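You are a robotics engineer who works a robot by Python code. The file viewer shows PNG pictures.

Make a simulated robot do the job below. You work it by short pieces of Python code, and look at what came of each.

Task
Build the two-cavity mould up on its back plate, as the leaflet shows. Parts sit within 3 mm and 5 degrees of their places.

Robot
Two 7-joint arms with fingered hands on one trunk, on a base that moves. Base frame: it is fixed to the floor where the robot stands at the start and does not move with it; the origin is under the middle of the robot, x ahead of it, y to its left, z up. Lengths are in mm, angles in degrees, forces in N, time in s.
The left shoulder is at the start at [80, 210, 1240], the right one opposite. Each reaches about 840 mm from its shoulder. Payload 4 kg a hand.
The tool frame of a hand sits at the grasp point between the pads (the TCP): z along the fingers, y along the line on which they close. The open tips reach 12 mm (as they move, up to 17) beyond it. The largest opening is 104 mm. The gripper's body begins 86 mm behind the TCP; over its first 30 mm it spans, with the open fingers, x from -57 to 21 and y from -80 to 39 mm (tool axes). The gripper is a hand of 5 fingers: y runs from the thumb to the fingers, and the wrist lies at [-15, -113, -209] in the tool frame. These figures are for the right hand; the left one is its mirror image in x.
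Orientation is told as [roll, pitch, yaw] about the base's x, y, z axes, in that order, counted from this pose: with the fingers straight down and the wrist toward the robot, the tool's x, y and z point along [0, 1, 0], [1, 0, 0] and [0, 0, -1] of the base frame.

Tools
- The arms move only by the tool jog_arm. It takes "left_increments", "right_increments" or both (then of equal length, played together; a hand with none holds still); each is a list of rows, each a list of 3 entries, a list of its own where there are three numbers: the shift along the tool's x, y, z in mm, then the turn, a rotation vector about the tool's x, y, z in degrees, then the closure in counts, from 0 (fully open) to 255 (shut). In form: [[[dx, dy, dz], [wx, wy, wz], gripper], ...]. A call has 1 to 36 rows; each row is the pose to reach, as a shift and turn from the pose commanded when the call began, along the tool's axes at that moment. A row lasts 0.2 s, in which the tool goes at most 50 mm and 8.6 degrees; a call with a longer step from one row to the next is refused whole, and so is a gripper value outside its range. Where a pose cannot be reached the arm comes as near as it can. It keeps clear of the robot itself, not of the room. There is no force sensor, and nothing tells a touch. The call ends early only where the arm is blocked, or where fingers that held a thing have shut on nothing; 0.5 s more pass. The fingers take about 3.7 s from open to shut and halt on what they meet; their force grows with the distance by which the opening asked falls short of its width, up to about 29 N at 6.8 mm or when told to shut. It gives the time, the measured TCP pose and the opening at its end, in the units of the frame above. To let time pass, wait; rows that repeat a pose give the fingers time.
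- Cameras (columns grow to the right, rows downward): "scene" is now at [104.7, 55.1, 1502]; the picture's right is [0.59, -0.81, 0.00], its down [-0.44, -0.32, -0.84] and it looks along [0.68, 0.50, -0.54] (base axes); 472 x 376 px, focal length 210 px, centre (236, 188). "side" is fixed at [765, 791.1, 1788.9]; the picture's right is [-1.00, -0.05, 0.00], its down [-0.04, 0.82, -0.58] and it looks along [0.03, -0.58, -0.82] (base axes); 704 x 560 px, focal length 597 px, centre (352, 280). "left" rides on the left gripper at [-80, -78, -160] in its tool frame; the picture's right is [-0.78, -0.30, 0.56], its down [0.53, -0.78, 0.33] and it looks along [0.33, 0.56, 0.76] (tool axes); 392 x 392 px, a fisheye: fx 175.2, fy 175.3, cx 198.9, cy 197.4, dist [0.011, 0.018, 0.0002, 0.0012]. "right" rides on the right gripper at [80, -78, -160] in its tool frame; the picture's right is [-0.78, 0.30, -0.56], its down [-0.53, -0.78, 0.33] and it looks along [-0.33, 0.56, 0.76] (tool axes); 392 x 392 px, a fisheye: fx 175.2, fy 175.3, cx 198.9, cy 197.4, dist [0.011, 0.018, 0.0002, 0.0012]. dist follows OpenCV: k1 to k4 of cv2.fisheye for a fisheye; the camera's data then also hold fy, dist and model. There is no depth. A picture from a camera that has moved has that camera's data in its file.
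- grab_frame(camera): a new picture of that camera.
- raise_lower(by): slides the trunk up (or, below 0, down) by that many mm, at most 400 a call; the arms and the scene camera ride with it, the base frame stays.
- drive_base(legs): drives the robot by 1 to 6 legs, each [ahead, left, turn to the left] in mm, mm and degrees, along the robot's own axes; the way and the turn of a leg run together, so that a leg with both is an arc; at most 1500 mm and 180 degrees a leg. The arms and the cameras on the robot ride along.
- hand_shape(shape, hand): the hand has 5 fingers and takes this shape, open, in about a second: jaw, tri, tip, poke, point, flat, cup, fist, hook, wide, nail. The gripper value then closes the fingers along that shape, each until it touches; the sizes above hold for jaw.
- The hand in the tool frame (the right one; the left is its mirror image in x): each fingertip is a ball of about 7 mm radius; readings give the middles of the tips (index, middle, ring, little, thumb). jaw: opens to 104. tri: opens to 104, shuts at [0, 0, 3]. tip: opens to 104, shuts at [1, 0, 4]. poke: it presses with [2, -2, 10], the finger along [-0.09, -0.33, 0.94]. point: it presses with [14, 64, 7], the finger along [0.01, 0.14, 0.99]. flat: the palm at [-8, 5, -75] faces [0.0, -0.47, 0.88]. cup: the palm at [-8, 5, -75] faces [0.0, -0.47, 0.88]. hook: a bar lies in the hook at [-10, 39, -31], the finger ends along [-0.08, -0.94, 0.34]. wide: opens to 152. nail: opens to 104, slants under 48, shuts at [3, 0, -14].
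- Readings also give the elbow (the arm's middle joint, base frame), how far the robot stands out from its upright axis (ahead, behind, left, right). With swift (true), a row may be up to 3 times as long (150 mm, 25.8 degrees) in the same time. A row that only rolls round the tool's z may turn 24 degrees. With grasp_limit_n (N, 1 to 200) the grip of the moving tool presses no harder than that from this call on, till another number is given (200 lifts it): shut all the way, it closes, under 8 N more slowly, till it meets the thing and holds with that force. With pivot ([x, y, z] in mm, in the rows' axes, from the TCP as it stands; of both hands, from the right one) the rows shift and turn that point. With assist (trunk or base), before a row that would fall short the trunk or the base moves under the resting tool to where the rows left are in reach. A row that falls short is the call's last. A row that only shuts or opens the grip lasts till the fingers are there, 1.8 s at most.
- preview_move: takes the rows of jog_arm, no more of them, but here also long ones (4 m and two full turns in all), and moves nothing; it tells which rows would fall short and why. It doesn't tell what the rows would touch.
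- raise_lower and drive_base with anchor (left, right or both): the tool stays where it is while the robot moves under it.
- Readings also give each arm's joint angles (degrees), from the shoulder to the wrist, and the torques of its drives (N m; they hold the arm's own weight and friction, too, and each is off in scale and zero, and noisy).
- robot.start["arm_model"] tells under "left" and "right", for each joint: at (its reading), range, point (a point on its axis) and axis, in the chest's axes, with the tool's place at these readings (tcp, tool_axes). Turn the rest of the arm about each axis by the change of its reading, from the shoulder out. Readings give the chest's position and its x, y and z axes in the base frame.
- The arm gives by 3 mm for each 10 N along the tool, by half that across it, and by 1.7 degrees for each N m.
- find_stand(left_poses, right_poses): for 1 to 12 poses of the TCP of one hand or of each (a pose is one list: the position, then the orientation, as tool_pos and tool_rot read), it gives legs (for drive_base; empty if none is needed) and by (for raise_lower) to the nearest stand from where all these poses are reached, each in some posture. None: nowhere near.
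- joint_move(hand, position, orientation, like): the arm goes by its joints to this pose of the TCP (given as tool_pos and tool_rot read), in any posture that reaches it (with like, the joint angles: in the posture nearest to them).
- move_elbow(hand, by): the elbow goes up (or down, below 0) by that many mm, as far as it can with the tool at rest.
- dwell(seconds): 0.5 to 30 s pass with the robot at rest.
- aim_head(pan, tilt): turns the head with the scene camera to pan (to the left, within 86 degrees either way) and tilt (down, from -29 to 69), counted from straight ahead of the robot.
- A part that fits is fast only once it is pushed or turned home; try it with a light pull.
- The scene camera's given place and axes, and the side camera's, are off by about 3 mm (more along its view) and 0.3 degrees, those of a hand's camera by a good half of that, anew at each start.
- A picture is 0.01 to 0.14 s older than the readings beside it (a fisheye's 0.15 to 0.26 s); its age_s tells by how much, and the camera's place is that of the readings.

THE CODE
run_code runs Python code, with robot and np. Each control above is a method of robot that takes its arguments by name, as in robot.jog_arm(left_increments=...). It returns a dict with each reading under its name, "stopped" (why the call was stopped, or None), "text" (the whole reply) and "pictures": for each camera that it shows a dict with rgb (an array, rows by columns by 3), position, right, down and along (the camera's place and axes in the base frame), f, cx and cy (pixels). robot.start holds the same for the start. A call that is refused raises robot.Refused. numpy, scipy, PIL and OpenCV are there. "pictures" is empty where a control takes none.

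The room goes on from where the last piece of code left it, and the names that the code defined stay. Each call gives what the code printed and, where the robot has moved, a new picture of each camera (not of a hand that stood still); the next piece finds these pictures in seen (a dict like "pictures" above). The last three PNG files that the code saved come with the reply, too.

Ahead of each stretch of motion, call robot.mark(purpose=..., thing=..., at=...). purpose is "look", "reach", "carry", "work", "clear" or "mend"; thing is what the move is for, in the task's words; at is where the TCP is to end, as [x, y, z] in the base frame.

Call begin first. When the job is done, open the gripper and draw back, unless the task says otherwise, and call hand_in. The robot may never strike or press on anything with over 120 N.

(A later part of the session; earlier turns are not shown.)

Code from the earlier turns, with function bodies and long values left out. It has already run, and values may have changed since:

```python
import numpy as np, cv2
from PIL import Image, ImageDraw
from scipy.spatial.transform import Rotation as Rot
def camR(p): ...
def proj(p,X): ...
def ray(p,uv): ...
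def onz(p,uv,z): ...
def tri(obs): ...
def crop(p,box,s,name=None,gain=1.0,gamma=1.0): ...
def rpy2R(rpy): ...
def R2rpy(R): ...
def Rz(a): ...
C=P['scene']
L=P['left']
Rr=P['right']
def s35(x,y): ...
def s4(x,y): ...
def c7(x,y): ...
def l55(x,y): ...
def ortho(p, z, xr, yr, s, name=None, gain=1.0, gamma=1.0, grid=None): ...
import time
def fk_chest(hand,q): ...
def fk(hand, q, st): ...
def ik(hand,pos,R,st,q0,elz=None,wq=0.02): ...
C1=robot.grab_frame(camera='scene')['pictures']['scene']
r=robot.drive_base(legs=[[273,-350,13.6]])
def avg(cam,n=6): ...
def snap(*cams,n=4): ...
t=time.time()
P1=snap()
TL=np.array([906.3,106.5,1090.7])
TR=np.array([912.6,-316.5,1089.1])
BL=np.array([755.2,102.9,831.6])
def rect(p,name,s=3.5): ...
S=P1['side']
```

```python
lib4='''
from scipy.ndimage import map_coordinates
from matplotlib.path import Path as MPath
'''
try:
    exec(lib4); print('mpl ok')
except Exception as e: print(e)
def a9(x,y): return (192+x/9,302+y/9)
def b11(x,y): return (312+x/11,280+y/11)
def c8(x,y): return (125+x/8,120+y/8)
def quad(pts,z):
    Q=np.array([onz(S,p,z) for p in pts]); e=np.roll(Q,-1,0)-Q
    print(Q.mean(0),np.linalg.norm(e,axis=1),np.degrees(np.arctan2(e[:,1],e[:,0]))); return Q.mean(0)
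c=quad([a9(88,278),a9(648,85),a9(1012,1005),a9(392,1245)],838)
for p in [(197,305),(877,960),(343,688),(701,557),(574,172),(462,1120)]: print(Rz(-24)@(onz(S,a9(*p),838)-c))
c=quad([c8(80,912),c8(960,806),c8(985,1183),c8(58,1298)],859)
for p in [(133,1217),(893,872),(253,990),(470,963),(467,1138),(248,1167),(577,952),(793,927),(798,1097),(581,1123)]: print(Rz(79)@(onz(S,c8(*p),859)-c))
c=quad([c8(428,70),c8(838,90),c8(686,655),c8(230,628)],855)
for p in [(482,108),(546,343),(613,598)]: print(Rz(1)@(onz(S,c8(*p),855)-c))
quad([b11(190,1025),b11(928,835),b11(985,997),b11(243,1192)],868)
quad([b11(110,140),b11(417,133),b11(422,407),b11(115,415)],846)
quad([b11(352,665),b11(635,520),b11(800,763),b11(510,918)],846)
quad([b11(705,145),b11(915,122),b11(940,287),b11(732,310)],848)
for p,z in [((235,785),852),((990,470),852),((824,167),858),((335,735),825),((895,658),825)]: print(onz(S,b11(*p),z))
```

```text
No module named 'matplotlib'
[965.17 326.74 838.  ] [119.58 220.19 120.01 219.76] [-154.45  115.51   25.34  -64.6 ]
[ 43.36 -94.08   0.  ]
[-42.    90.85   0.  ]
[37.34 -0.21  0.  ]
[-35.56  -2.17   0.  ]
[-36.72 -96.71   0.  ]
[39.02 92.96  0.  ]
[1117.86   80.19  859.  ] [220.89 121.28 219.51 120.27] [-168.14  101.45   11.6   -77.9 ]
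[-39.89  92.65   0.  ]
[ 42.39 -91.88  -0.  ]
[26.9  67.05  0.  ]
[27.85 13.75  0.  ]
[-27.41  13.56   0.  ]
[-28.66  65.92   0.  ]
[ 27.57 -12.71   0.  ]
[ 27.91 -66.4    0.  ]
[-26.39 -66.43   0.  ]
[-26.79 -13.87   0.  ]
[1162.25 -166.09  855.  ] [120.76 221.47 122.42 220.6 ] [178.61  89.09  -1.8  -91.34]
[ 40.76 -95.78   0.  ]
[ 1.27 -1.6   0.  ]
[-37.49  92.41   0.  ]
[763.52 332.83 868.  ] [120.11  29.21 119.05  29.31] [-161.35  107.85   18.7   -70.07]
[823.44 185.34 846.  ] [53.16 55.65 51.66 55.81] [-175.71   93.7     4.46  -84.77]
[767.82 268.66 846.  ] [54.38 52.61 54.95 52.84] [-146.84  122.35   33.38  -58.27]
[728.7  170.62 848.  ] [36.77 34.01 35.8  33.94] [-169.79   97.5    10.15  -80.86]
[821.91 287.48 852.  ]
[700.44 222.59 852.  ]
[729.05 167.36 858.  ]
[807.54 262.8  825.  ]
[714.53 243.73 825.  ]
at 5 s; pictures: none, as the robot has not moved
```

```python
lib4='''
from scipy.ndimage import map_coordinates
# ---- model: flat parameter dict W
def solids(kind,W):
    g=W
    if kind=='back':
        s=[('box',0,0,g['Pa'],g['Pb'],-g['back_t'],0)]
        for k in (1,-1):
            s+=[('cyl',k*g['ha'],-k*g['hb'],g['pil_r'],0,g['pil_h']),('cyl',k*g['da'],k*g['hb'],g['dow_r'],0,g['dow_h']),('cyl',k*g['ga'],0,g['gui_r'],0,g['gui_h'])]
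        return s
    if kind=='ej':
        s=[('box',0,0,g['ej_a'],g['ej_b'],-g['ej_t'],0)]
        for k in (1,-1): s+=[('hole',k*g['ga'],0,g['ej_hr'],0),('cyl',0,k*g['pb'],g['ejp_r'],0,g['ejp_h'])]
        return s
    if kind=='riser':  # big hole at +x
        return [('box',0,0,g['ri_a'],g['ri_b'],-g['ri_t'],0),('hole',g['ha'],g['ri_o'],g['ri_R'],0),('hole',-g['da'],g['ri_o'],g['ri_r'],0)]
    if kind=='cav':
        s=[('box',0,0,g['Pa'],g['Pb'],-g['cav_t'],0)]
        for k in (1,-1): s+=[('hole',k*g['ha'],-k*g['hb'],g['cav_r'],0),('rect',0,k*g['pb'],g['po_a'],g['po_b'],0)]
        return s
    if kind=='top':
        return [('box',0,0,g['Pa'],g['Pb'],-g['top_t'],0),('hole',0,0,g['top_cr'],0)]+[('hole',k*g['ha'],-k*g['hb'],g['top_r'],0) for k in (1,-1)]
    if kind=='ins': return [('box',0,0,g['in_a'],g['in_b'],-g['in_t'],0),('hole',0,0,g['in_r'],0)]
    if kind=='spring': return [('cyl',0,0,g['sp_R'],-g['sp_h'],0),('hole',0,0,g['sp_r'],0)]
    if kind=='ring': return [('cyl',0,0,g['rg_R'],-g['rg_h'],0),('hole',0,0,g['rg_r'],0)]
    if kind=='bush': return [('cyl',0,0,g['bu_R'],-g['bu_h'],0),('hole',0,0,g['bu_r'],0),('cyl',0,0,g['bu_sr'],-g['bu_h']-g['bu_sh'],-g['bu_h'])]
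    if kind=='stand': return [('box',0,0,g['st_a'],g['st_b'],-g['st_t'],0)]
    if kind=='mat': return [('rect',0,0,g['mat_a'],g['mat_b'],0)]
    if kind=='table': return [('rect',0,0,g['tab_a'],g['tab_b'],0)]
    if kind=='leaf': return [('box',0,0,g['lf_a'],g['lf_b'],-0.6,0)]
    if kind=='peg': return [('cyl',0,0,g['pg_r'],-g['pg_h'],0)]
PK=['x','y','z','yaw','rx','ry']
def setpose(W,n,v):
    v=list(v)+[0]*(6-len(v))
    for k,a in zip(PK,v): W[n+'.'+k]=float(a)
def getpose(W,n): return np.array([W[n+'.'+k] for k in PK])
def pose2T(v): return Rot.from_euler('ZXY',v[3:],degrees=True).as_matrix(), np.array(v[:3],float)
def T2pose(R,t): return np.r_[t,Rot.from_matrix(R).as_euler('ZXY',degrees=True)]
def objT(W,n): return pose2T(getpose(W,n))
def kindof(n): return n.split('#')[0]
CK=['tx','ty','tz','wx','wy','wz']
def cc(p,W):
    if '_R' not in p: p['_R']=camR(p)
    d=np.array([W.get(p['cam']+'.'+k,0)+W.get(p['id']+'.'+k,0) for k in CK]); R=p['_R']
    R2=Rot.from_rotvec(np.radians(d[3:])).as_matrix().T@R
    q=dict(p); q['position']=np.array(p['position'])+R.T@d[:3]; q['right'],q['down'],q['along']=R2; q.pop('_R'); return q
def curves(s,cam):
    # list of (tag,func(t)->local pts,length); cam = camera in local frame
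    out=[]
    def seg(tag,a,b):
        a=np.array(a,float);b=np.array(b,float); out.append((tag,lambda t,a=a,b=b:a+t[:,None]*(b-a),np.linalg.norm(b-a)))
    def circ(tag,x,y,r,z): out.append((tag,lambda t:np.c_[x+r*np.cos(2*np.pi*t),y+r*np.sin(2*np.pi*t),np.full(len(t),z)],2*np.pi*r))
    if s[0] in('box','rect'):
        _,x,y,a,b=s[:5]; c=[(x+a,y+b),(x-a,y+b),(x-a,y-b),(x+a,y-b)]
        for i in range(4):
            seg('top' if s[0]=='box' else 'rect',(*c[i],s[-1]),(*c[(i+1)%4],s[-1]))
            if s[0]=='box' and s[6]-s[5]>1: seg('bot',(*c[i],s[5]),(*c[(i+1)%4],s[5])); seg('ver',(*c[i],s[5]),(*c[i],s[6]))
    elif s[0]=='hole': circ('hole',*s[1:])
    elif s[0]=='cyl':
        _,x,y,r,z0,z1=s; circ('ctop',x,y,r,z1); circ('cbot',x,y,r,z0)
        d=np.hypot(cam[0]-x,cam[1]-y); an=np.arctan2(cam[1]-y,cam[0]-x); da=np.arccos(min(1,r/d))
        for k in (1,-1):
            px,py=x+r*np.cos(an+k*da),y+r*np.sin(an+k*da); seg('sil',(px,py,z0),(px,py,z1))
    return out
def hidden(X,o,W,objs,eps=0.15):
    hid=np.zeros(len(X),bool)
    for n in objs:
        R,t=objT(W,n); P=(X-t)@R; D=(o-t)@R-P; D[np.abs(D)<1e-9]=1e-9
        for s in solids(kindof(n),W):
            if s[0]=='box':
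                lo=np.array([s[1]-s[3],s[2]-s[4],s[5]])+eps; hi=np.array([s[1]+s[3],s[2]+s[4],s[6]])-eps
                a=(lo-P)/D;b=(hi-P)/D; t0=np.minimum(a,b).max(1); t1=np.maximum(a,b).min(1)
            elif s[0]=='cyl':
                px=P[:,0]-s[1];py=P[:,1]-s[2];A=D[:,0]**2+D[:,1]**2;B=px*D[:,0]+py*D[:,1];Cc=px**2+py**2-(s[3]-eps)**2
                di=B*B-A*Cc; sq=np.sqrt(np.maximum(di,0)); a=(s[4]+eps-P[:,2])/D[:,2]; b=(s[5]-eps-P[:,2])/D[:,2]
                t0=np.maximum((-B-sq)/A,np.minimum(a,b)); t1=np.minimum((-B+sq)/A,np.maximum(a,b))
            else: continue
            hid|=(t1>t0)&(t1>0)&(t0<1)
    return hid
def samples(p,W,names,step=1.0,skip=(),usemask=True):
    q=cc(p,W); o=q['position']; out=[]; H,Wd=p['rgb'].shape[:2]
    for n in names:
        if n not in p['objs']: continue
        R,t=objT(W,n); cam=(o-t)@R
        for si,s in enumerate(solids(kindof(n),W)):
            for ci,(tag,f,Ln) in enumerate(curves(s,cam)):
                if any(k in skip or k in p.get('skip',()) for k in (tag,(kindof(n),tag),(n,si),(n,si,ci),(n,si,tag),n)): continue
                tt=np.linspace(0,1,17); uv=proj(q,f(tt)@R.T+t); lp=np.linalg.norm(np.diff(uv,axis=0),axis=1).sum()
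                if lp<3 or lp>5000: continue
                st=step*(3 if kindof(n) in('table','leaf','mat') else 1)
                closed=tag in('hole','ctop','cbot'); m=max(int(lp/st),8 if closed else 2)
                tt=(np.arange(m)+.5)/m if closed else np.linspace(1.3/lp,1-1.3/lp,m)
                X=f(tt)@R.T+t; uv=proj(q,X); tg=proj(q,f(tt+1e-4)@R.T+t)-uv; tg/=np.linalg.norm(tg,axis=1)[:,None]+1e-12
                ok=~hidden(X,o,W,p['objs'])&(uv[:,0]>3)&(uv[:,0]<Wd-3)&(uv[:,1]>3)&(uv[:,1]<H-3)&((X-o)@q['along']>0)
                if p.get('model')=='fisheye': ok&=np.hypot(uv[:,0]-p['cx'],uv[:,1]-p['cy'])<196
                if usemask and p.get('mask') is not None:
                    ok&=~p['mask'][np.clip(uv[:,1].astype(int),0,H-1),np.clip(uv[:,0].astype(int),0,Wd-1)]
                if ok.any(): out.append(dict(n=n,si=si,ci=ci,tag=tag,t=tt[ok],uv=uv[ok],nrm=np.c_[-tg[ok,1],tg[ok,0]]))
    return out
def feat(p):
    if '_F' not in p: p['_F']=p.get('rgbf',p['rgb']).astype(np.float32)
    return p['_F']
def search(p,sm,rng=1.5,gmin=4.0):
    F=feat(p); ds=np.arange(-rng-.5,rng+.501,.125); out=[]
    for s in sm:
        G=s['uv'][:,None,:]+ds[None,:,None]*s['nrm'][:,None,:]-.5; tg=np.c_[s['nrm'][:,1],-s['nrm'][:,0]][:,None,:]
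        offs=(0,) if s['tag'] in('hole','ctop','cbot') else (-.8,0,.8)
        prof=np.mean([cv2.remap(F,(G+k*tg)[...,0].astype(np.float32),(G+k*tg)[...,1].astype(np.float32),cv2.INTER_CUBIC) for k in offs],0)
        g=np.linalg.norm(prof[:,8:]-prof[:,:-8],axis=2)/1.73; d=ds[4:-4]
        pk=np.zeros_like(g); pk[:,1:-1]=np.where((g[:,1:-1]>=g[:,:-2])&(g[:,1:-1]>g[:,2:]),g[:,1:-1],0)
        i=np.argmax(pk*np.exp(-.5*(d/(rng*.8))**2),1); ar=np.arange(len(i)); gm=pk[ar,i]; i=np.clip(i,1,len(d)-2)
        den=g[ar,i-1]-2*g[ar,i]+g[ar,i+1]; off=d[i]+.125*np.clip(.5*(g[ar,i-1]-g[ar,i+1])/np.where(np.abs(den)<1e-6,-1e-6,den),-.5,.5)
        ok=gm>gmin
        if ok.any():
            out.append(dict(s,t=s['t'][ok],nrm=s['nrm'][ok],uv=s['uv'][ok],m=(s['uv']+off[:,None]*s['nrm'])[ok],off=off[ok],w=np.sqrt(np.clip(gm[ok]/20,0,1))*TAGW.get(s['tag'],1)*p.get('w',1)))
    return out
TAGW={'bot':.5,'cbot':.6,'ver':.7}
def resid(p,W,ms):
    q=cc(p,W); cache={}; Xs=[]
    for s in ms:
        n=s['n']
        if n not in cache:
            R,t=objT(W,n); cam=(q['position']-t)@R; cache[n]=(R,t,[curves(z,cam) for z in solids(kindof(n),W)])
        R,t,cv=cache[n]; Xs.append(cv[s['si']][s['ci']][1](s['t'])@R.T+t)
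    if not Xs: return np.zeros(0)
    uv=proj(q,np.concatenate(Xs))
    return ((uv-np.concatenate([s['m'] for s in ms]))*np.concatenate([s['nrm'] for s in ms])).sum(1)*np.concatenate([s['w'] for s in ms])
def fit(W,pics,names,free,prior=None,rngs=(2.5,1.5,1.0,1.0),skip=(),link=None,verbose=True,extra=None,step=1.0):
    # prior: {key:(mean,sigma)}
    prior=dict(prior or {}); x00={k:W.get(k,0.) for k in free}
    for k in free: W.setdefault(k,0.); prior.setdefault(k,(W[k],10.))
    pm=np.array([prior[k][0] for k in free]); ps=np.array([prior[k][1] for k in free])
    if link: link(W)
    for rng in rngs:
        MS=[search(p,samples(p,W,names,step=step,skip=skip),rng) for p in pics]
        def f(x):
            W.update(zip(free,x))
            if link: link(W)
            return np.concatenate([resid(p,W,ms) for p,ms in zip(pics,MS)])
        x=np.array([W[k] for k in free]); r0=f(x); e0=extra(W) if extra else np.zeros(0); J=[];JE=[]
        for i in range(len(x)):
            y=x.copy(); y[i]+=.01; J.append((f(y)-r0)/.01); JE.append(((extra(W) if extra else np.zeros(0))-e0)/.01)
        J=np.array(J).T; JE=np.array(JE).T; dx=np.zeros(len(x))
        for it in range(15):
            r=r0+J@dx; c=max(.3,rng*.25) if it>4 else rng*.6; w=1/(1+(r/c)**2)/0.6**2
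            A=J.T@(J*w[:,None])+np.diag(1/ps**2)+JE.T@JE; dx=np.linalg.solve(A,-J.T@(w*r0)-(x-pm)/ps**2-JE.T@e0)
        r=f(x+dx)
    sd=np.sqrt(np.diag(np.linalg.inv(A)))
    if verbose:
        print('n',len(r),'med|r| %.2f'%np.median(np.abs(r)),[ (p['id'],sum(len(s['t']) for s in ms),round(float(np.median(np.abs(resid(p,W,ms)))),2) if ms else None) for p,ms in zip(pics,MS)])
        print('  '.join('%s=%.2f(%.2f)'%(k,W[k],s) for k,s in zip(free,sd) if verbose>1 or not k.startswith('p_')))
    return dict(zip(free,sd))
def show(p,W,names,size=1000,name=None,gain=1.5,gamma=.9,box=None,pad=8,draw=None,found=False):
    sm=samples(p,W,names,step=1.0,usemask=False)
    if box is None:
        uv=np.concatenate([s['uv'] for s in sm]); box=(int(uv[:,0].min())-pad,int(uv[:,1].min())-pad,int(uv[:,0].max())+pad,int(uv[:,1].max())+pad)
    sc=max(1,int(size/max(box[2]-box[0],box[3]-box[1]))); im=crop(p,box,sc,gain=gain,gamma=gamma); d=ImageDraw.Draw(im)
    sm=samples(p,W,names if draw is None else draw,step=1.0)
    for s in sm:
        for u,v in (s['uv']-box[:2])*sc: d.ellipse([u-1.5,v-1.5,u+.5,v+.5],fill=(0,255,0))
    if found:
        for s in search(p,sm,1.0):
            for u,v in (s['m']-box[:2])*sc: d.ellipse([u-1.5,v-1.5,u+.5,v+.5],fill=(255,0,255))
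    d.text((3,3),'%s box %s x%d'%(p['id'],box,sc),fill=(255,255,0))
    if name: im.save(name)
    return im
def hcat(ims,name):
    im=Image.new('RGB',(sum(i.width for i in ims),max(i.height for i in ims))); x=0
    for i in ims: im.paste(i,(x,0)); x+=i.width
    im.save(name)
def addmask(p,poly):
    m=np.zeros(p['rgb'].shape[:2],np.uint8); cv2.fillPoly(m,[np.round(np.array(poly)).astype(np.int32)],1)
    p['mask']=(m>0)|(p['mask'] if p.get('mask') is not None else False)
def keys(n,ks=PK): return [n+'.'+k for k in ks]
'''
exec(lib4); open('lib.py','a').write(lib4)
W=dict(Pa=60,Pb=110,back_t=16,ha=40,hb=94,da=39,ga=36,pil_r=6,pil_h=80,dow_r=4,dow_h=12,gui_r=4,gui_h=32,
 ej_a=50,ej_b=72,ej_t=12,ej_hr=4.7,pb=40,ejp_r=2.5,ejp_h=56,ri_a=60,ri_b=15,ri_t=44,ri_o=0,ri_R=7,ri_r=5,
 cav_t=25,cav_r=7,po_a=27.5,po_b=27,top_t=20,top_cr=7,top_r=7,in_a=26.5,in_b=26.5,in_t=20,in_r=3.5,sp_R=8.5,sp_h=26,sp_r=5,
 rg_R=30,rg_h=14,rg_r=12,bu_R=13,bu_h=10,bu_r=2,bu_sr=6,bu_sh=20,st_a=18,st_b=18,st_t=23,mat_a=95,mat_b=202,tab_a=300,tab_b=590,lf_a=150,lf_b=211,pg_r=3,pg_h=12)
setpose(W,'back',[965.2,326.7,838,25.5]); setpose(W,'cav#0',[1117.9,80.2,859,-78.3]); setpose(W,'top#0',[1162.2,-166.1,855,-1.3])
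setpose(W,'riser#A0',[763.5,332.8,868,198.7]); setpose(W,'riser#B0',[730.8,408.3,868,18.7])
setpose(W,'ins#A0',[823.4,185.3,846,4.4]); setpose(W,'ins#B0',[767.8,268.7,846,32.7])
setpose(W,'stand',[728.7,170.6,848,9.5]); setpose(W,'bush#0',[729,169,860,0])
setpose(W,'spring#A0',[821.9,287.5,852,0]); setpose(W,'spring#B0',[700.4,222.6,852,0]); setpose(W,'ring#0',[743,493.5,840,0])
setpose(W,'mat',[747.5,336.5,825,11.4]); setpose(W,'ej#0',[858,-438,847,11]); setpose(W,'table',[913,88,822,13.6])
ex=TL-BL; ex/=np.linalg.norm(ex); ey=TL-TR; ey-=ex*(ey@ex); ey/=np.linalg.norm(ey)
setpose(W,'leaf',T2pose(np.c_[ex,ey,np.cross(ex,ey)],(TR+BL)/2))
OBJS=['back','cav#0','top#0','riser#A0','riser#B0','ins#A0','ins#B0','stand','bush#0','spring#A0','spring#B0','ring#0','mat','ej#0','leaf','table']
PICS={}
def reg(p,cam):
    p=dict(p); p['cam']=cam; p['id']='p_%s%d'%(cam,len(PICS)); p['objs']=list(OBJS); PICS[p['id']]=p; return p
S0=reg(P1['side'],'side'); C0=reg(C,'scene'); C1=reg(C1,'scene'); C2=reg(P1['scene'],'scene'); R0p=reg(Rr,'right'); R1=reg(P1['right'],'right'); L0=reg(L,'left'); L1=reg(P1['left'],'left')
hm=[(194,180),(235,160),(270,164),(340,222),(392,230),(392,392),(300,392),(278,310),(250,262),(172,296),(162,280),(215,220),(235,208),(197,198)]
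for p in (R0p,R1): addmask(p,hm)
for p in (L0,L1): addmask(p,[(394-x,y) for x,y in hm])
for p in (C1,C2):
    addmask(p,[(118,198),(175,192),(176,154),(241,152),(243,300),(340,270),(380,235),(472,235),(472,376),(178,376),(188,212),(140,226),(118,220)])
addmask(C0,[(354,270),(382,268),(400,282),(472,288),(472,376),(385,376),(390,300),(358,297)]); addmask(C0,[(100,125),(218,180),(218,215),(180,240),(100,240)])
show(S0,W,['back','cav#0','top#0','mat'],size=1400,name='a.png',draw=OBJS,gain=1.3)
show(R1,W,['leaf','back','ej#0'],size=1200,name='b.png',draw=OBJS,gain=1.3)
show(C1,W,['leaf','back','mat','ej#0'],size=1500,name='c.png',draw=OBJS,gain=1.3)
```

```text
at 5 s; pictures: a.png, b.png, c.png
```

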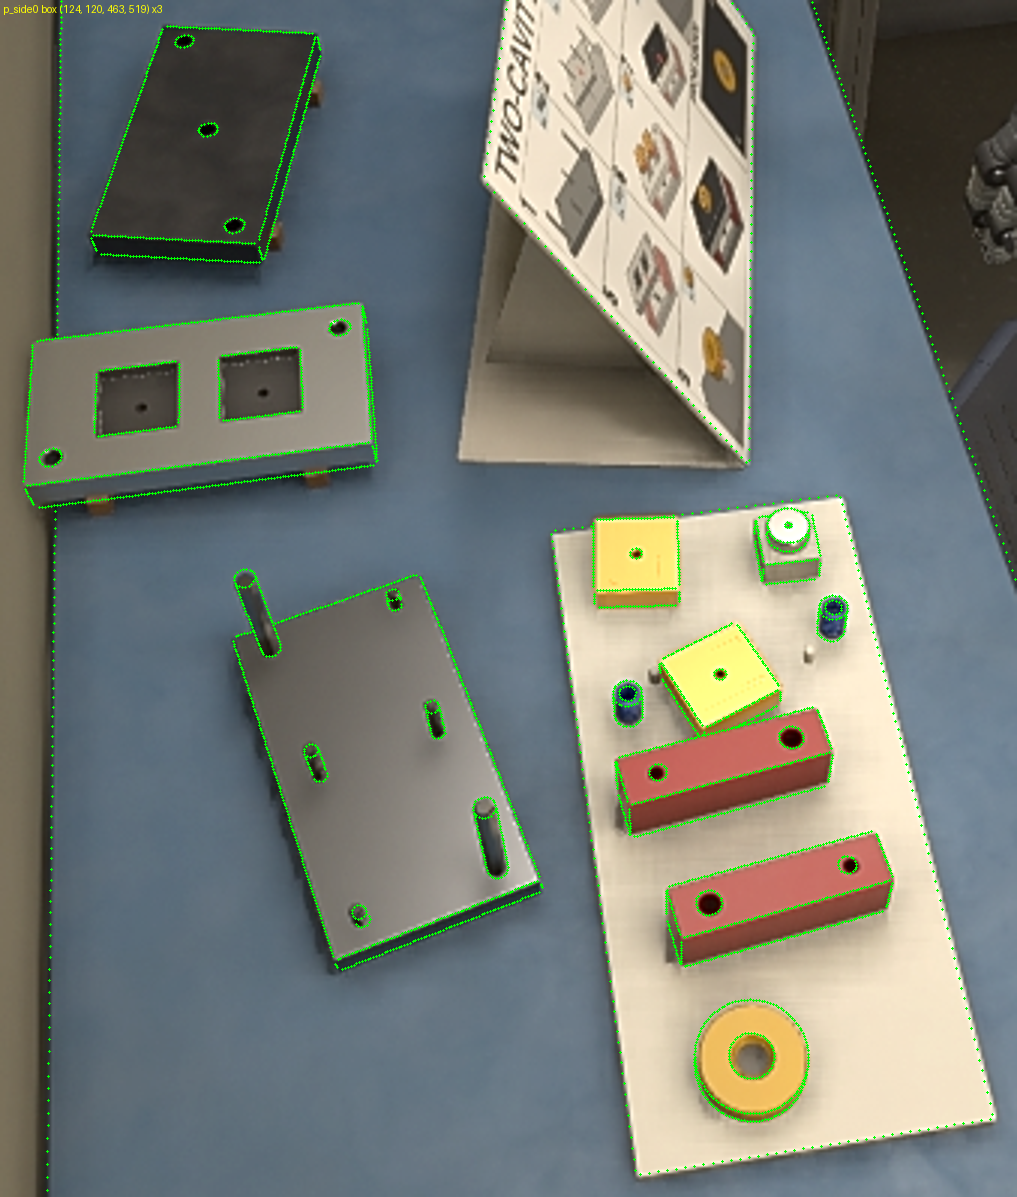

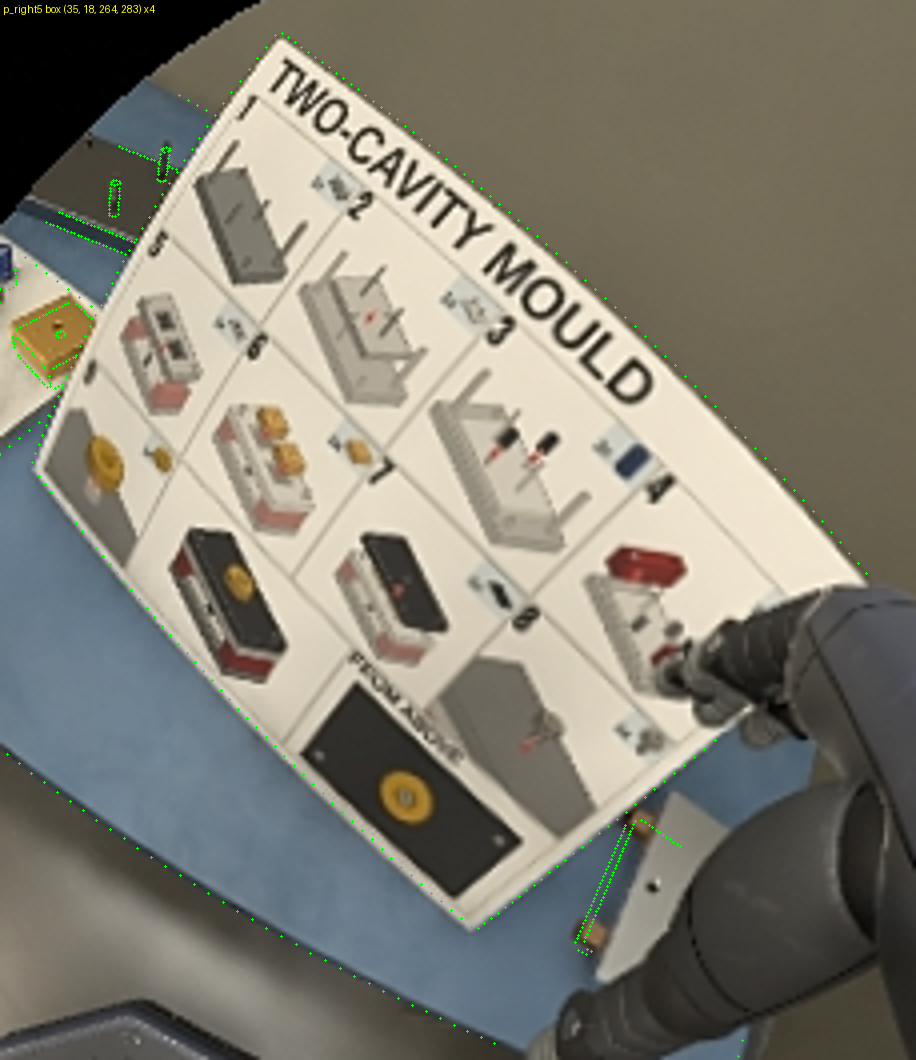

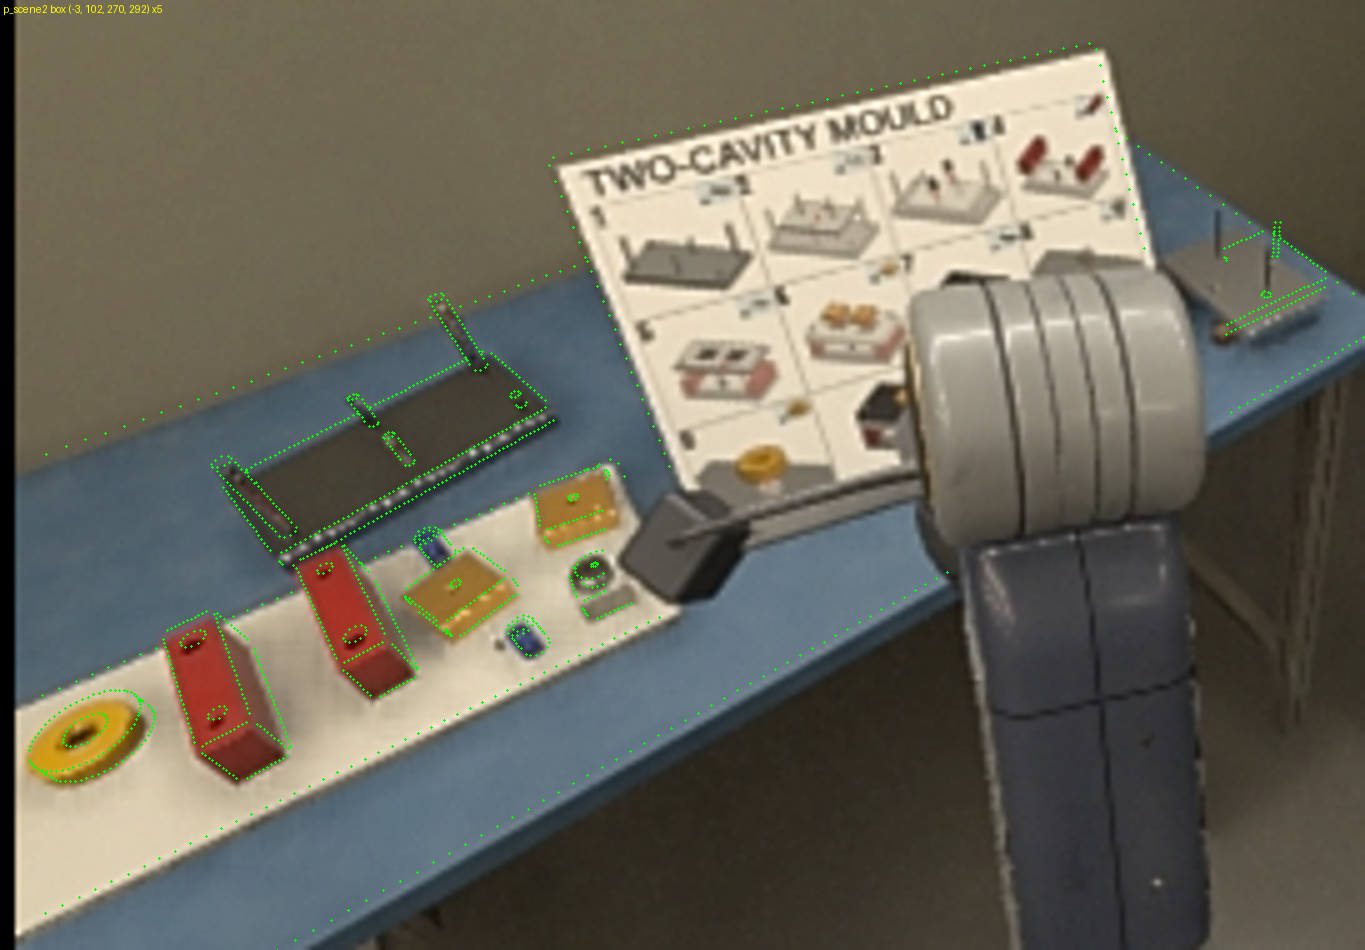

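```python
setpose(W,'ej#0',[866,-443,845,101])
def link0(W):
    zt=W['table.z']; zm=W['mat.z']
    W['back.z']=zt+W['back_t']
    for n,t in (('riser#A0','ri_t'),('riser#B0','ri_t'),('ins#A0','in_t'),('ins#B0','in_t'),('stand','st_t'),('spring#A0','sp_h'),('spring#B0','sp_h'),('ring#0','rg_h')): W[n+'.z']=zm+W[t]
    W['bush#0.z']=W['stand.z']+W['bu_h']
    for n,t in (('cav#0','cav_t'),('top#0','top_t'),('ej#0','ej_t')): W[n+'.z']=zt+W['bat']+W[t]
W['bat']=12
def campri(pics,mount=True,ps=(.35,.06)):
    pr={}
    for p in pics:
        if mount:
            s=(2.5,2.5,4,.25,.25,.25) if p['cam'] in('side','scene') else (1.3,1.3,2,.15,.15,.15)
            for k,a in zip(CK,s): pr[p['cam']+'.'+k]=(0,a)
        if p['cam']!='side':
            for i,k in enumerate(CK): pr[p['id']+'.'+k]=(0,ps[i//3])
    return pr
pics=list(PICS.values())
pr=campri(pics)
dims='Pa Pb back_t ha hb da ga pil_r pil_h dow_r dow_h gui_r gui_h ej_a ej_b ej_t pb ejp_h ri_a ri_b ri_t ri_o ri_R ri_r cav_t cav_r po_a po_b top_t top_cr top_r in_a in_b in_t in_r sp_R sp_h sp_r rg_R rg_h rg_r bu_R bu_h st_a st_b st_t mat_a mat_b tab_a tab_b lf_a lf_b bat'.split()
for k in dims: pr[k]=(W[k],4)
poses=[]
for n in OBJS:
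    poses+=keys(n,['x','y'] if kindof(n) in('spring','ring','bush') else ['x','y','yaw'])
poses+=['table.z','mat.z','leaf.z','leaf.rx','leaf.ry']
t=time.time()
sd=fit(W,pics,OBJS,list(pr)+poses,pr,rngs=(3,2,1.2),link=link0,step=1.5)
print(time.time()-t)
```

```text
n 8538 med|r| 0.12 [('p_side0', 2813, 0.11), ('p_scene1', 844, 0.13), ('p_scene2', 983, 0.13), ('p_scene3', 866, 0.12), ('p_right4', 890, 0.12), ('p_right5', 452, 0.09), ('p_left6', 943, 0.15), ('p_left7', 747, 0.14)]
side.tx=-1.63(1.28)  side.ty=-0.15(1.10)  side.tz=0.05(1.46)  side.wx=-0.12(0.03)  side.wy=0.09(0.05)  side.wz=-0.05(0.05)  scene.tx=-2.53(0.80)  scene.ty=-5.17(1.07)  scene.tz=5.82(1.06)  scene.wx=-0.11(0.06)  scene.wy=-0.24(0.06)  scene.wz=0.00(0.05)  right.tx=1.25(0.89)  right.ty=0.63(0.79)  right.tz=1.79(1.04)  right.wx=-0.16(0.07)  right.wy=-0.13(0.07)  right.wz=-0.04(0.06)  left.tx=0.47(0.84)  left.ty=1.21(0.83)  left.tz=-0.20(1.05)  left.wx=-0.12(0.07)  left.wy=0.17(0.07)  left.wz=0.15(0.07)  Pa=59.93(0.11)  Pb=110.19(0.17)  back_t=18.20(0.30)  ha=40.09(0.16)  hb=93.06(0.20)  da=39.97(0.24)  ga=36.36(0.23)  pil_r=5.75(0.11)  pil_h=78.48(0.56)  dow_r=3.51(0.25)  dow_h=15.21(0.65)  gui_r=3.39(0.18)  gui_h=34.64(0.56)  ej_a=50.41(0.34)  ej_b=74.62(0.38)  ej_t=11.95(0.75)  pb=40.01(0.18)  ejp_h=57.80(0.95)  ri_a=59.88(0.16)  ri_b=14.74(0.07)  ri_t=39.57(0.24)  ri_o=0.00(0.19)  ri_R=6.13(0.18)  ri_r=4.27(0.20)  cav_t=20.03(0.45)  cav_r=5.85(0.30)  po_a=27.73(0.20)  po_b=26.52(0.18)  top_t=21.82(0.61)  top_cr=5.89(0.58)  top_r=5.82(0.42)  in_a=25.81(0.15)  in_b=26.81(0.14)  in_t=20.13(0.25)  in_r=3.17(0.24)  sp_R=7.64(0.12)  sp_h=25.47(0.32)  sp_r=7.71(0.19)  rg_R=28.85(0.13)  rg_h=14.82(0.39)  rg_r=11.75(0.18)  bu_R=13.79(0.21)  bu_h=5.97(0.57)  st_a=17.87(0.19)  st_b=17.57(0.22)  st_t=23.50(0.37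)  mat_a=95.10(0.15)  mat_b=200.37(0.28)  tab_a=299.35(0.37)  tab_b=599.57(0.93)  lf_a=150.85(0.24)  lf_b=210.81(0.33)  bat=16.05(0.64)  back.x=965.92(1.03)  back.y=328.27(0.89)  back.yaw=25.53(0.09)  cav#0.x=1119.16(1.15)  cav#0.y=79.79(0.99)  cav#0.yaw=-78.21(0.11)  top#0.x=1161.70(1.23)  top#0.y=-161.53(1.21)  top#0.yaw=-1.64(0.14)  riser#A0.x=763.79(0.89)  riser#A0.y=335.43(0.80)  riser#A0.yaw=198.58(0.16)  riser#B0.x=730.28(0.88)  riser#B0.y=410.96(0.83)  riser#B0.yaw=18.63(0.14)  ins#A0.x=823.06(0.91)  ins#A0.y=189.71(0.80)  ins#A0.yaw=4.05(0.48)  ins#B0.x=768.60(0.89)  ins#B0.y=272.27(0.80)  ins#B0.yaw=32.12(0.56)  stand.x=729.40(0.85)  stand.y=174.85(0.77)  stand.yaw=11.34(0.79)  bush#0.x=728.95(0.86)  bush#0.y=173.91(0.79)  spring#A0.x=821.94(0.93)  spring#A0.y=291.06(0.83)  spring#B0.x=700.36(0.84)  spring#B0.y=226.34(0.77)  ring#0.x=742.43(0.92)  ring#0.y=497.30(0.89)  mat.x=746.33(0.87)  mat.y=341.65(0.81)  mat.yaw=11.44(0.07)  ej#0.x=867.29(1.10)  ej#0.y=-431.87(1.08)  ej#0.yaw=100.81(0.32)  leaf.x=834.13(0.90)  leaf.y=-107.95(0.81)  leaf.yaw=0.89(0.07)  table.x=913.35(1.00)  table.y=93.54(1.08)  table.yaw=13.68(0.06)  table.z=817.87(1.21)  mat.z=828.78(1.19)  leaf.z=954.84(1.13)  leaf.rx=-0.09(0.06)  leaf.ry=-59.69(0.10)
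15.297064542770386
at 5 s; pictures: none, as the robot has not moved
```

```python
_solids=solids
def solids(kind,W):
    if kind=='mat': return [('box',0,0,W['mat_a'],W['mat_b'],W['table.z']-W['mat.z'],0)]
    return _solids(kind,W)
W['sp_r']=4.8
pr['sp_r']=(4.8,.5)
sd=fit(W,pics,OBJS,list(pr)+poses,pr,rngs=(1.2,1,1),link=link0,step=1.2,skip=(('mat','bot'),('mat','ver')))
show(S0,W,['back'],size=1300,name='a.png',gain=1.6)
show(S0,W,['mat'],size=1400,name='b.png',draw=OBJS,gain=1.1)
hcat([show(p,W,['ej#0'],size=520,gain=1.5) for p in (C1,C2,R1)],'c.png')
```

```text
n 10393 med|r| 0.11 [('p_side0', 3487, 0.1), ('p_scene1', 1021, 0.12), ('p_scene2', 1210, 0.13), ('p_scene3', 1048, 0.11), ('p_right4', 1075, 0.11), ('p_right5', 542, 0.08), ('p_left6', 1118, 0.14), ('p_left7', 892, 0.13)]
side.tx=-1.60(1.23)  side.ty=0.17(1.06)  side.tz=-0.07(1.42)  side.wx=-0.12(0.03)  side.wy=0.09(0.05)  side.wz=-0.07(0.05)  scene.tx=-2.80(0.75)  scene.ty=-5.41(1.04)  scene.tz=5.96(1.04)  scene.wx=-0.14(0.06)  scene.wy=-0.25(0.06)  scene.wz=-0.01(0.05)  right.tx=1.07(0.87)  right.ty=0.45(0.77)  right.tz=1.91(1.02)  right.wx=-0.15(0.07)  right.wy=-0.14(0.07)  right.wz=-0.06(0.06)  left.tx=0.35(0.82)  left.ty=1.36(0.81)  left.tz=0.04(1.03)  left.wx=-0.13(0.07)  left.wy=0.17(0.07)  left.wz=0.13(0.06)  Pa=59.91(0.10)  Pb=110.19(0.16)  back_t=18.11(0.27)  ha=40.04(0.14)  hb=93.03(0.18)  da=40.03(0.21)  ga=36.05(0.18)  pil_r=5.76(0.10)  pil_h=78.47(0.52)  dow_r=3.63(0.21)  dow_h=15.40(0.61)  gui_r=3.74(0.14)  gui_h=34.60(0.52)  ej_a=50.36(0.30)  ej_b=74.64(0.34)  ej_t=12.04(0.68)  pb=40.02(0.16)  ejp_h=57.71(0.92)  ri_a=59.81(0.14)  ri_b=14.75(0.06)  ri_t=39.47(0.22)  ri_o=0.02(0.18)  ri_R=6.15(0.16)  ri_r=4.30(0.18)  cav_t=20.07(0.40)  cav_r=5.80(0.27)  po_a=27.72(0.18)  po_b=26.52(0.16)  top_t=21.85(0.55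)  top_cr=5.93(0.49)  top_r=5.82(0.36)  in_a=25.67(0.12)  in_b=26.86(0.12)  in_t=19.94(0.22)  in_r=3.16(0.24)  sp_R=7.59(0.11)  sp_h=25.97(0.33)  sp_r=5.68(0.24)  rg_R=28.99(0.11)  rg_h=14.63(0.35)  rg_r=11.79(0.16)  bu_R=13.69(0.18)  bu_h=6.53(0.53)  st_a=17.88(0.17)  st_b=17.73(0.19)  st_t=23.73(0.32)  mat_a=95.11(0.14)  mat_b=200.38(0.27)  tab_a=299.32(0.36)  tab_b=599.53(0.87)  lf_a=150.83(0.22)  lf_b=210.79(0.31)  bat=15.88(0.58)  back.x=965.70(1.01)  back.y=328.70(0.87)  back.yaw=25.59(0.09)  cav#0.x=1119.03(1.13)  cav#0.y=80.29(0.96)  cav#0.yaw=-78.18(0.10)  top#0.x=1161.64(1.20)  top#0.y=-161.02(1.15)  top#0.yaw=-1.60(0.13)  riser#A0.x=763.53(0.87)  riser#A0.y=335.75(0.78)  riser#A0.yaw=198.60(0.14)  riser#B0.x=730.07(0.87)  riser#B0.y=411.29(0.80)  riser#B0.yaw=18.66(0.13)  ins#A0.x=822.88(0.89)  ins#A0.y=190.10(0.77)  ins#A0.yaw=4.12(0.43)  ins#B0.x=768.94(0.86)  ins#B0.y=272.75(0.78)  ins#B0.yaw=31.84(0.46)  stand.x=729.18(0.83)  stand.y=175.16(0.74)  stand.yaw=11.18(0.70)  bush#0.x=728.84(0.84)  bush#0.y=174.76(0.76)  spring#A0.x=821.76(0.91)  spring#A0.y=291.33(0.82)  spring#B0.x=700.31(0.83)  spring#B0.y=226.76(0.75)  ring#0.x=742.36(0.90)  ring#0.y=497.62(0.87)  mat.x=746.14(0.86)  mat.y=342.02(0.79)  mat.yaw=11.47(0.07)  ej#0.x=867.33(1.07)  ej#0.y=-431.44(1.04)  ej#0.yaw=100.82(0.29)  leaf.x=834.12(0.89)  leaf.y=-107.56(0.79)  leaf.yaw=0.91(0.07)  table.x=913.18(0.98)  table.y=94.09(1.03)  table.yaw=13.69(0.05)  table.z=817.82(1.19)  mat.z=828.72(1.18)  leaf.z=954.71(1.12)  leaf.rx=-0.10(0.06)  leaf.ry=-59.66(0.09)
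at 5 s; pictures: a.png, b.png, c.png
```

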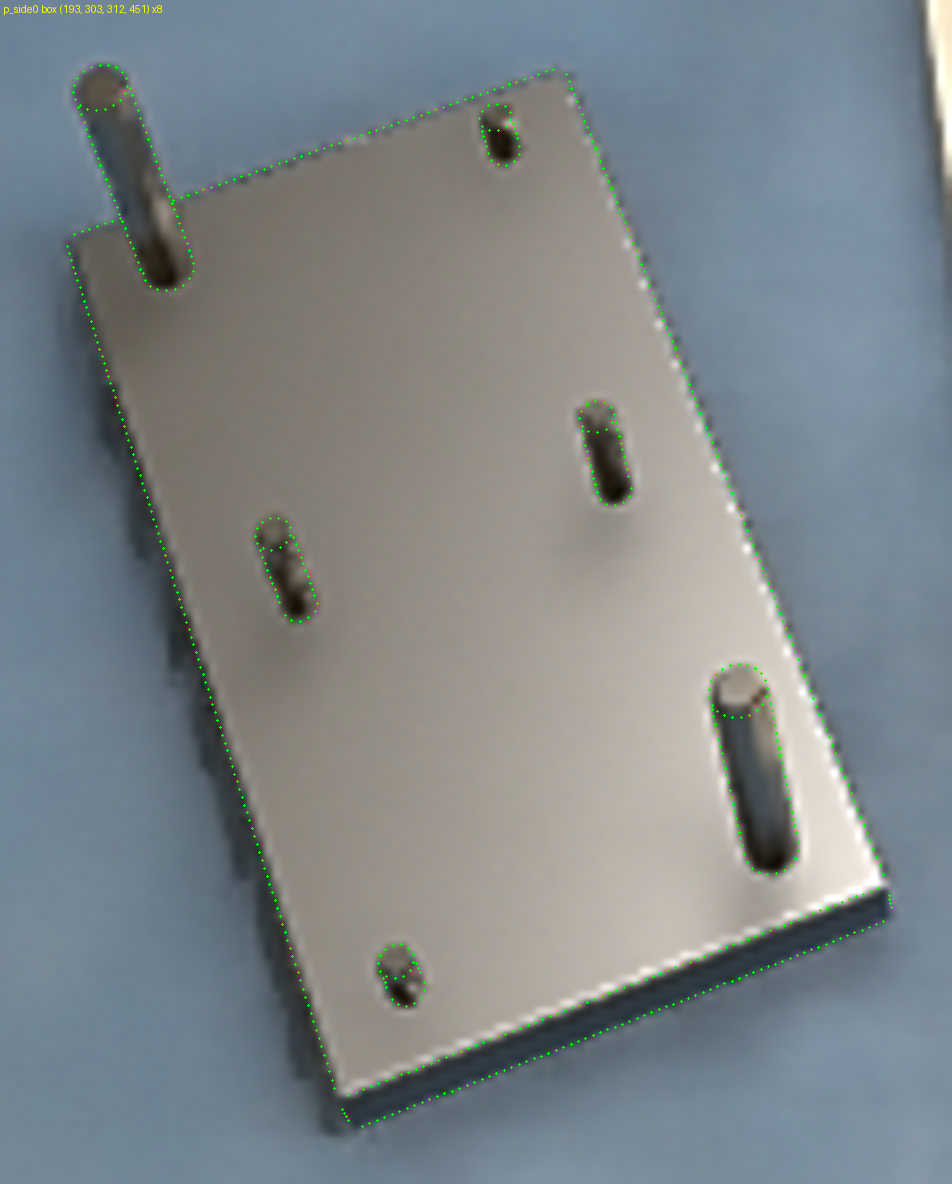

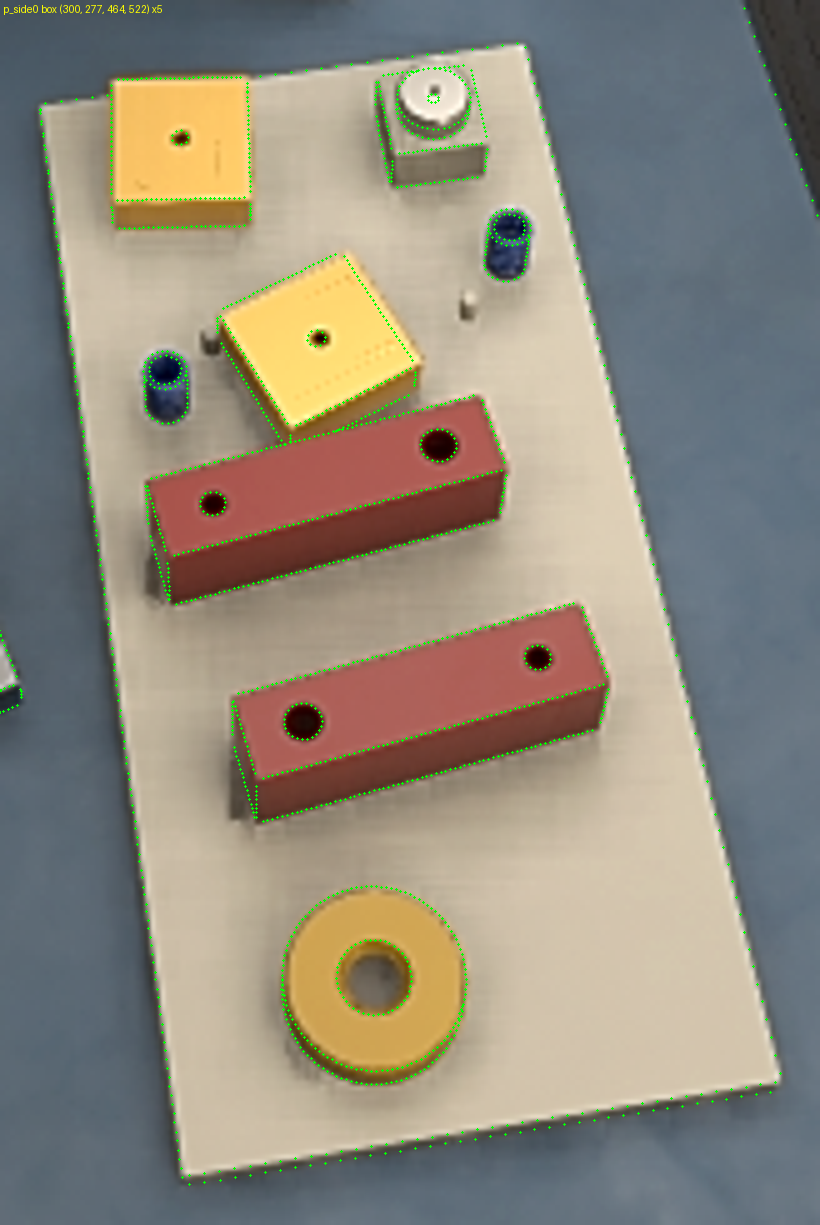

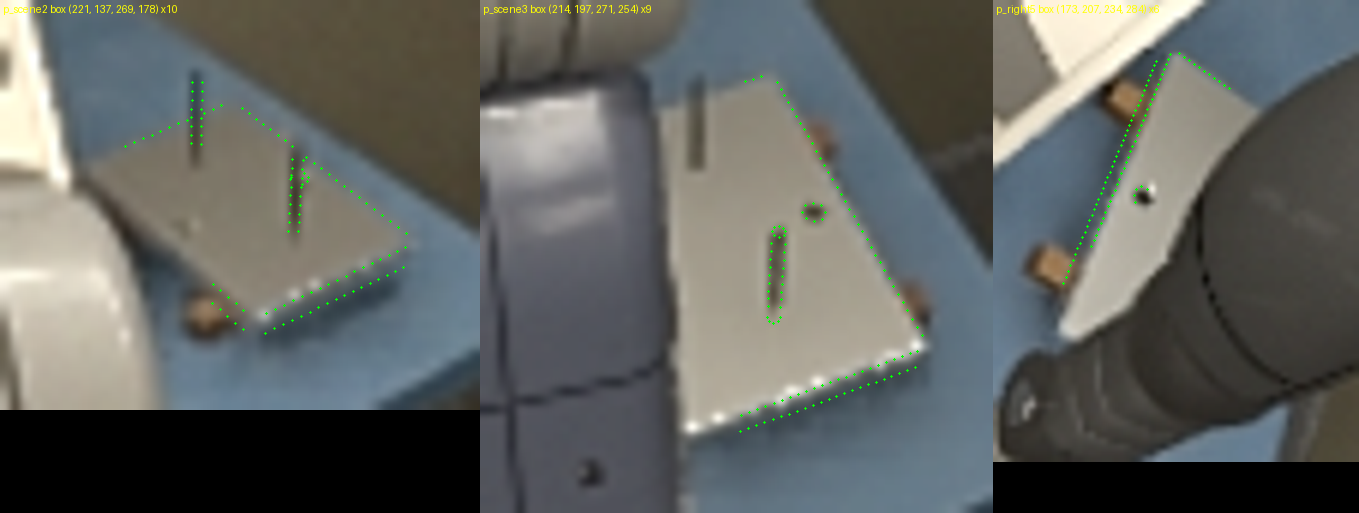

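```python
lib5='''
from scipy.spatial.transform import Slerp
from scipy.ndimage import gaussian_filter1d
GR={'left':0,'right':0}
def upd(r):
    global ST
    if 'time' in r: ST=r
    return r
def cur(hand): return np.array(ST[hand+'_tool_pos'],float), rpy2R(ST[hand+'_tool_rot'])
def stand(): return (*ST['robot x, y, heading'],ST['chest position'][2])
def info(hand='right'):
    print('t',ST['time'],'stopped',ST['stopped'],'base',ST['robot x, y, heading'],'chest z',ST['chest position'][2])
    for k in ('tool_pos','tool_rot','grip_width','fingertips','joint angles','joint torques','elbow'): print(' ',k,np.array(ST[hand+'_'+k]).tolist())
def asR(o): 
    o=np.array(o,float); return o if o.shape==(3,3) else rpy2R(o if o.shape==(3,) else [0,0,float(o)])
def path(hand,wps,v=42,w=7.5,blend=25,grip=None,n=None,start=None):
    p0,Rc=start or cur(hand); Ps=[p0]+[np.array(a[0],float) for a in wps]; Rs=Rot.from_matrix([Rc]+[asR(a[1]) for a in wps])
    seg=[max(np.linalg.norm(Ps[i+1]-Ps[i]),np.degrees((Rs[i].inv()*Rs[i+1]).magnitude())*v/w,1e-3) for i in range(len(wps))]
    s=np.r_[0,np.cumsum(seg)]; ss=np.linspace(0,s[-1],801)
    X=np.c_[np.array([np.interp(ss,s,np.array(Ps)[:,k]) for k in range(3)]).T,(Rs[0].inv()*Slerp(s,Rs)(np.clip(ss,0,s[-1]))).as_rotvec(degrees=True)]
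    if blend and len(wps)>1:
        Y=np.r_[2*X[0]-X[:0:-1],X,2*X[-1]-X[-2::-1]]; X=gaussian_filter1d(Y,min(blend*.5/s[-1]*800,150),axis=0)[800:1601]
    d=np.maximum(np.linalg.norm(np.diff(X[:,:3],axis=0),axis=1)/v,np.linalg.norm(np.diff(X[:,3:],axis=0),axis=1)/w); c=np.r_[0,np.cumsum(d)]
    N=n or max(1,int(np.ceil(c[-1]+1.0))) if c[-1]>.5 or n else 1
    sp=np.ones(N); sp[0]=sp[-1]=.5
    tt=np.cumsum(sp)/sp.sum()*c[-1]; Q=np.array([np.interp(tt,c,X[:,k]) for k in range(6)]).T
    g=GR[hand] if grip is None else grip
    return [[(Rc.T@(q[:3]-p0)).round(3).tolist(),q[3:].round(4).tolist(),int(g)] for q in Q]
def go(hand,wps,grip=None,quiet=False,lim=None,**k):
    rows=path(hand,wps,grip=grip,**k); kw={hand+'_increments':rows}
    if lim: kw['grasp_limit_n']=lim
    r=upd(robot.jog_arm(**kw))
    if grip is not None: GR[hand]=int(grip)
    if r['stopped']: print('STOPPED',r['stopped'])
    if not quiet: info(hand)
    return r
def setgrip(hand,g,lim=None,n=1):
    kw={hand+'_increments':[[[0,0,0],[0,0,0],int(g)]]*n}
    if lim: kw['grasp_limit_n']=lim
    r=upd(robot.jog_arm(**kw)); GR[hand]=int(g); info(hand); return r
def prev(hand,wps,**k):
    rows=path(hand,wps,**k); r=robot.preview_move(**{hand+'_increments':rows}); print(len(rows),'rows:',r['text']); return r
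def simq(hand,wps,q=None,st=None,start=None,every=3,**k):
    p0,Rc=start or cur(hand); q=ST[hand+'_joint angles'] if q is None else q; rows=path(hand,wps,start=start,**k)
    for i,rw in enumerate(rows):
        q,e,pts=ik(hand,p0+Rc@rw[0],Rc@Rot.from_rotvec(rw[1],degrees=True).as_matrix(),st or stand(),q)
        if i%every==0 or i==len(rows)-1: print(i,q.round(0),round(e,1),'el',pts[3].round(0),'wr',pts[5].round(0))
    return q
'''
exec(lib5); open('lib.py','a').write(lib5)
upd(r)
wps=[([790,-420,1040],60),([868,-436,935],100.8)]
pv=prev('right',wps+[([868,-432,838],100.8)]); print(pv.keys())
simq('right',wps+[([868,-432,838],100.8)])
```

```text
15 rows: every row is in reach
right fingertips at the last pose, as now bent (base frame): [[850.0, -377.0, 836.0], [867.0, -372.0, 835.0], [883.0, -369.0, 839.0], [898.0, -368.0, 858.0], [878.0, -490.0, 837.0]]
dict_keys(['stopped', 'text', 'every row is in reach', 'right fingertips at the last pose, as now bent (base frame)', 'pictures'])
0 [ -56.   47.   36.  121.  -40. -115.  -16.] 0.0 el [ 503. -298. 1026.] wr [ 640. -343. 1290.]
3 [ -51.   62.   64.  122.  -35. -115.  -64.] 0.0 el [ 535. -257. 1091.] wr [ 690. -443. 1269.]
6 [ -36.   82.   84.  109.  -50. -115. -111.] 0.0 el [ 619. -261. 1199.] wr [ 752. -527. 1245.]
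9 [ -25.   79.   89.   88.  -50. -115. -127.] 0.0 el [ 659. -302. 1181.] wr [ 838. -544. 1188.]
12 [ -15.   71.   90.   65.  -48. -110. -136.] 0.0 el [ 679. -346. 1143.] wr [ 904. -543. 1109.]
14 [ -13.   65.   93.   58.  -45. -102. -136.] 0.0 el [ 675. -359. 1117.] wr [ 904. -541. 1047.]
at 5 s; pictures: scene, side
```

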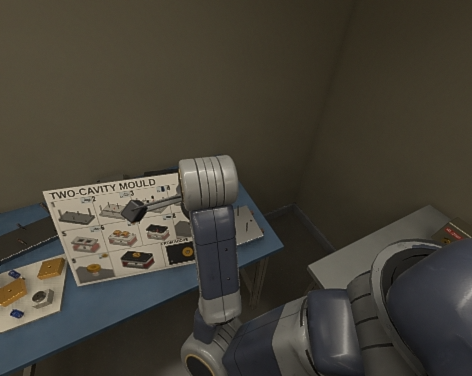

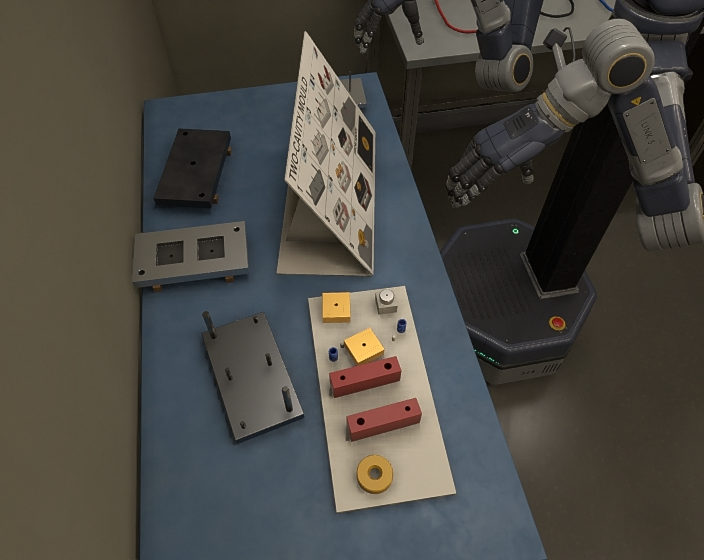

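```python
robot.mark(purpose="reach",thing="ejector plate",at=[867,-431,838])
upd(robot.raise_lower(by=110))
upd(robot.hand_shape(shape='wide',hand='right')); info()
r=go('right',[([815,-435,1080],65),([868,-434,925],100.8)],grip=45,blend=60)
def shot(*cams,n=3):
    return [reg(avg(c,n),c) for c in cams]
R2,C3,S1=shot('right','scene','side')
show(R2,W,['ej#0'],size=1100,name='a.png',pad=25)
```

```text
t 7.7 stopped None base [312.2, -314.7, 13.6] chest z 1349.1
  tool_pos [738.7, -282.8, 1193.0]
  tool_rot [-0.1, 0.1, 13.6]
  grip_width 150.1
  fingertips [[6.2, 82.7, -13.5], [-11.7, 80.7, -10.5], [-27.4, 81.5, -15.0], [-46.3, 76.6, -34.7], [2.4, -83.8, -14.6]]
  joint angles [-57.2, 47.6, 32.4, 120.1, -43.7, -115.3, -9.5]
  joint torques [-0.5, 8.48, -1.68, 1.13, 0.07, 0.96, 0.02]
  elbow [498.5, -299.2, 1134.7]
t 11.4 stopped None base [312.2, -314.7, 13.6] chest z 1350.3
  tool_pos [867.1, -435.6, 926.5]
  tool_rot [-0.1, 0.1, 100.7]
  grip_width 124.2
  fingertips [[5.9, 69.2, -2.7], [-11.0, 69.5, -2.2], [-28.4, 70.2, -5.9], [-43.1, 66.8, -25.4], [-0.2, -71.8, -4.4]]
  joint angles [-11.7, 56.8, 80.8, 56.2, -29.8, -103.7, -131.4]
  joint torques [-0.79, 11.5, -2.5, 1.88, 0.6, -0.81, -0.01]
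  elbow [655.6, -377.4, 1185.2]
at 11 s; pictures: scene, right, left, side, a.png
```

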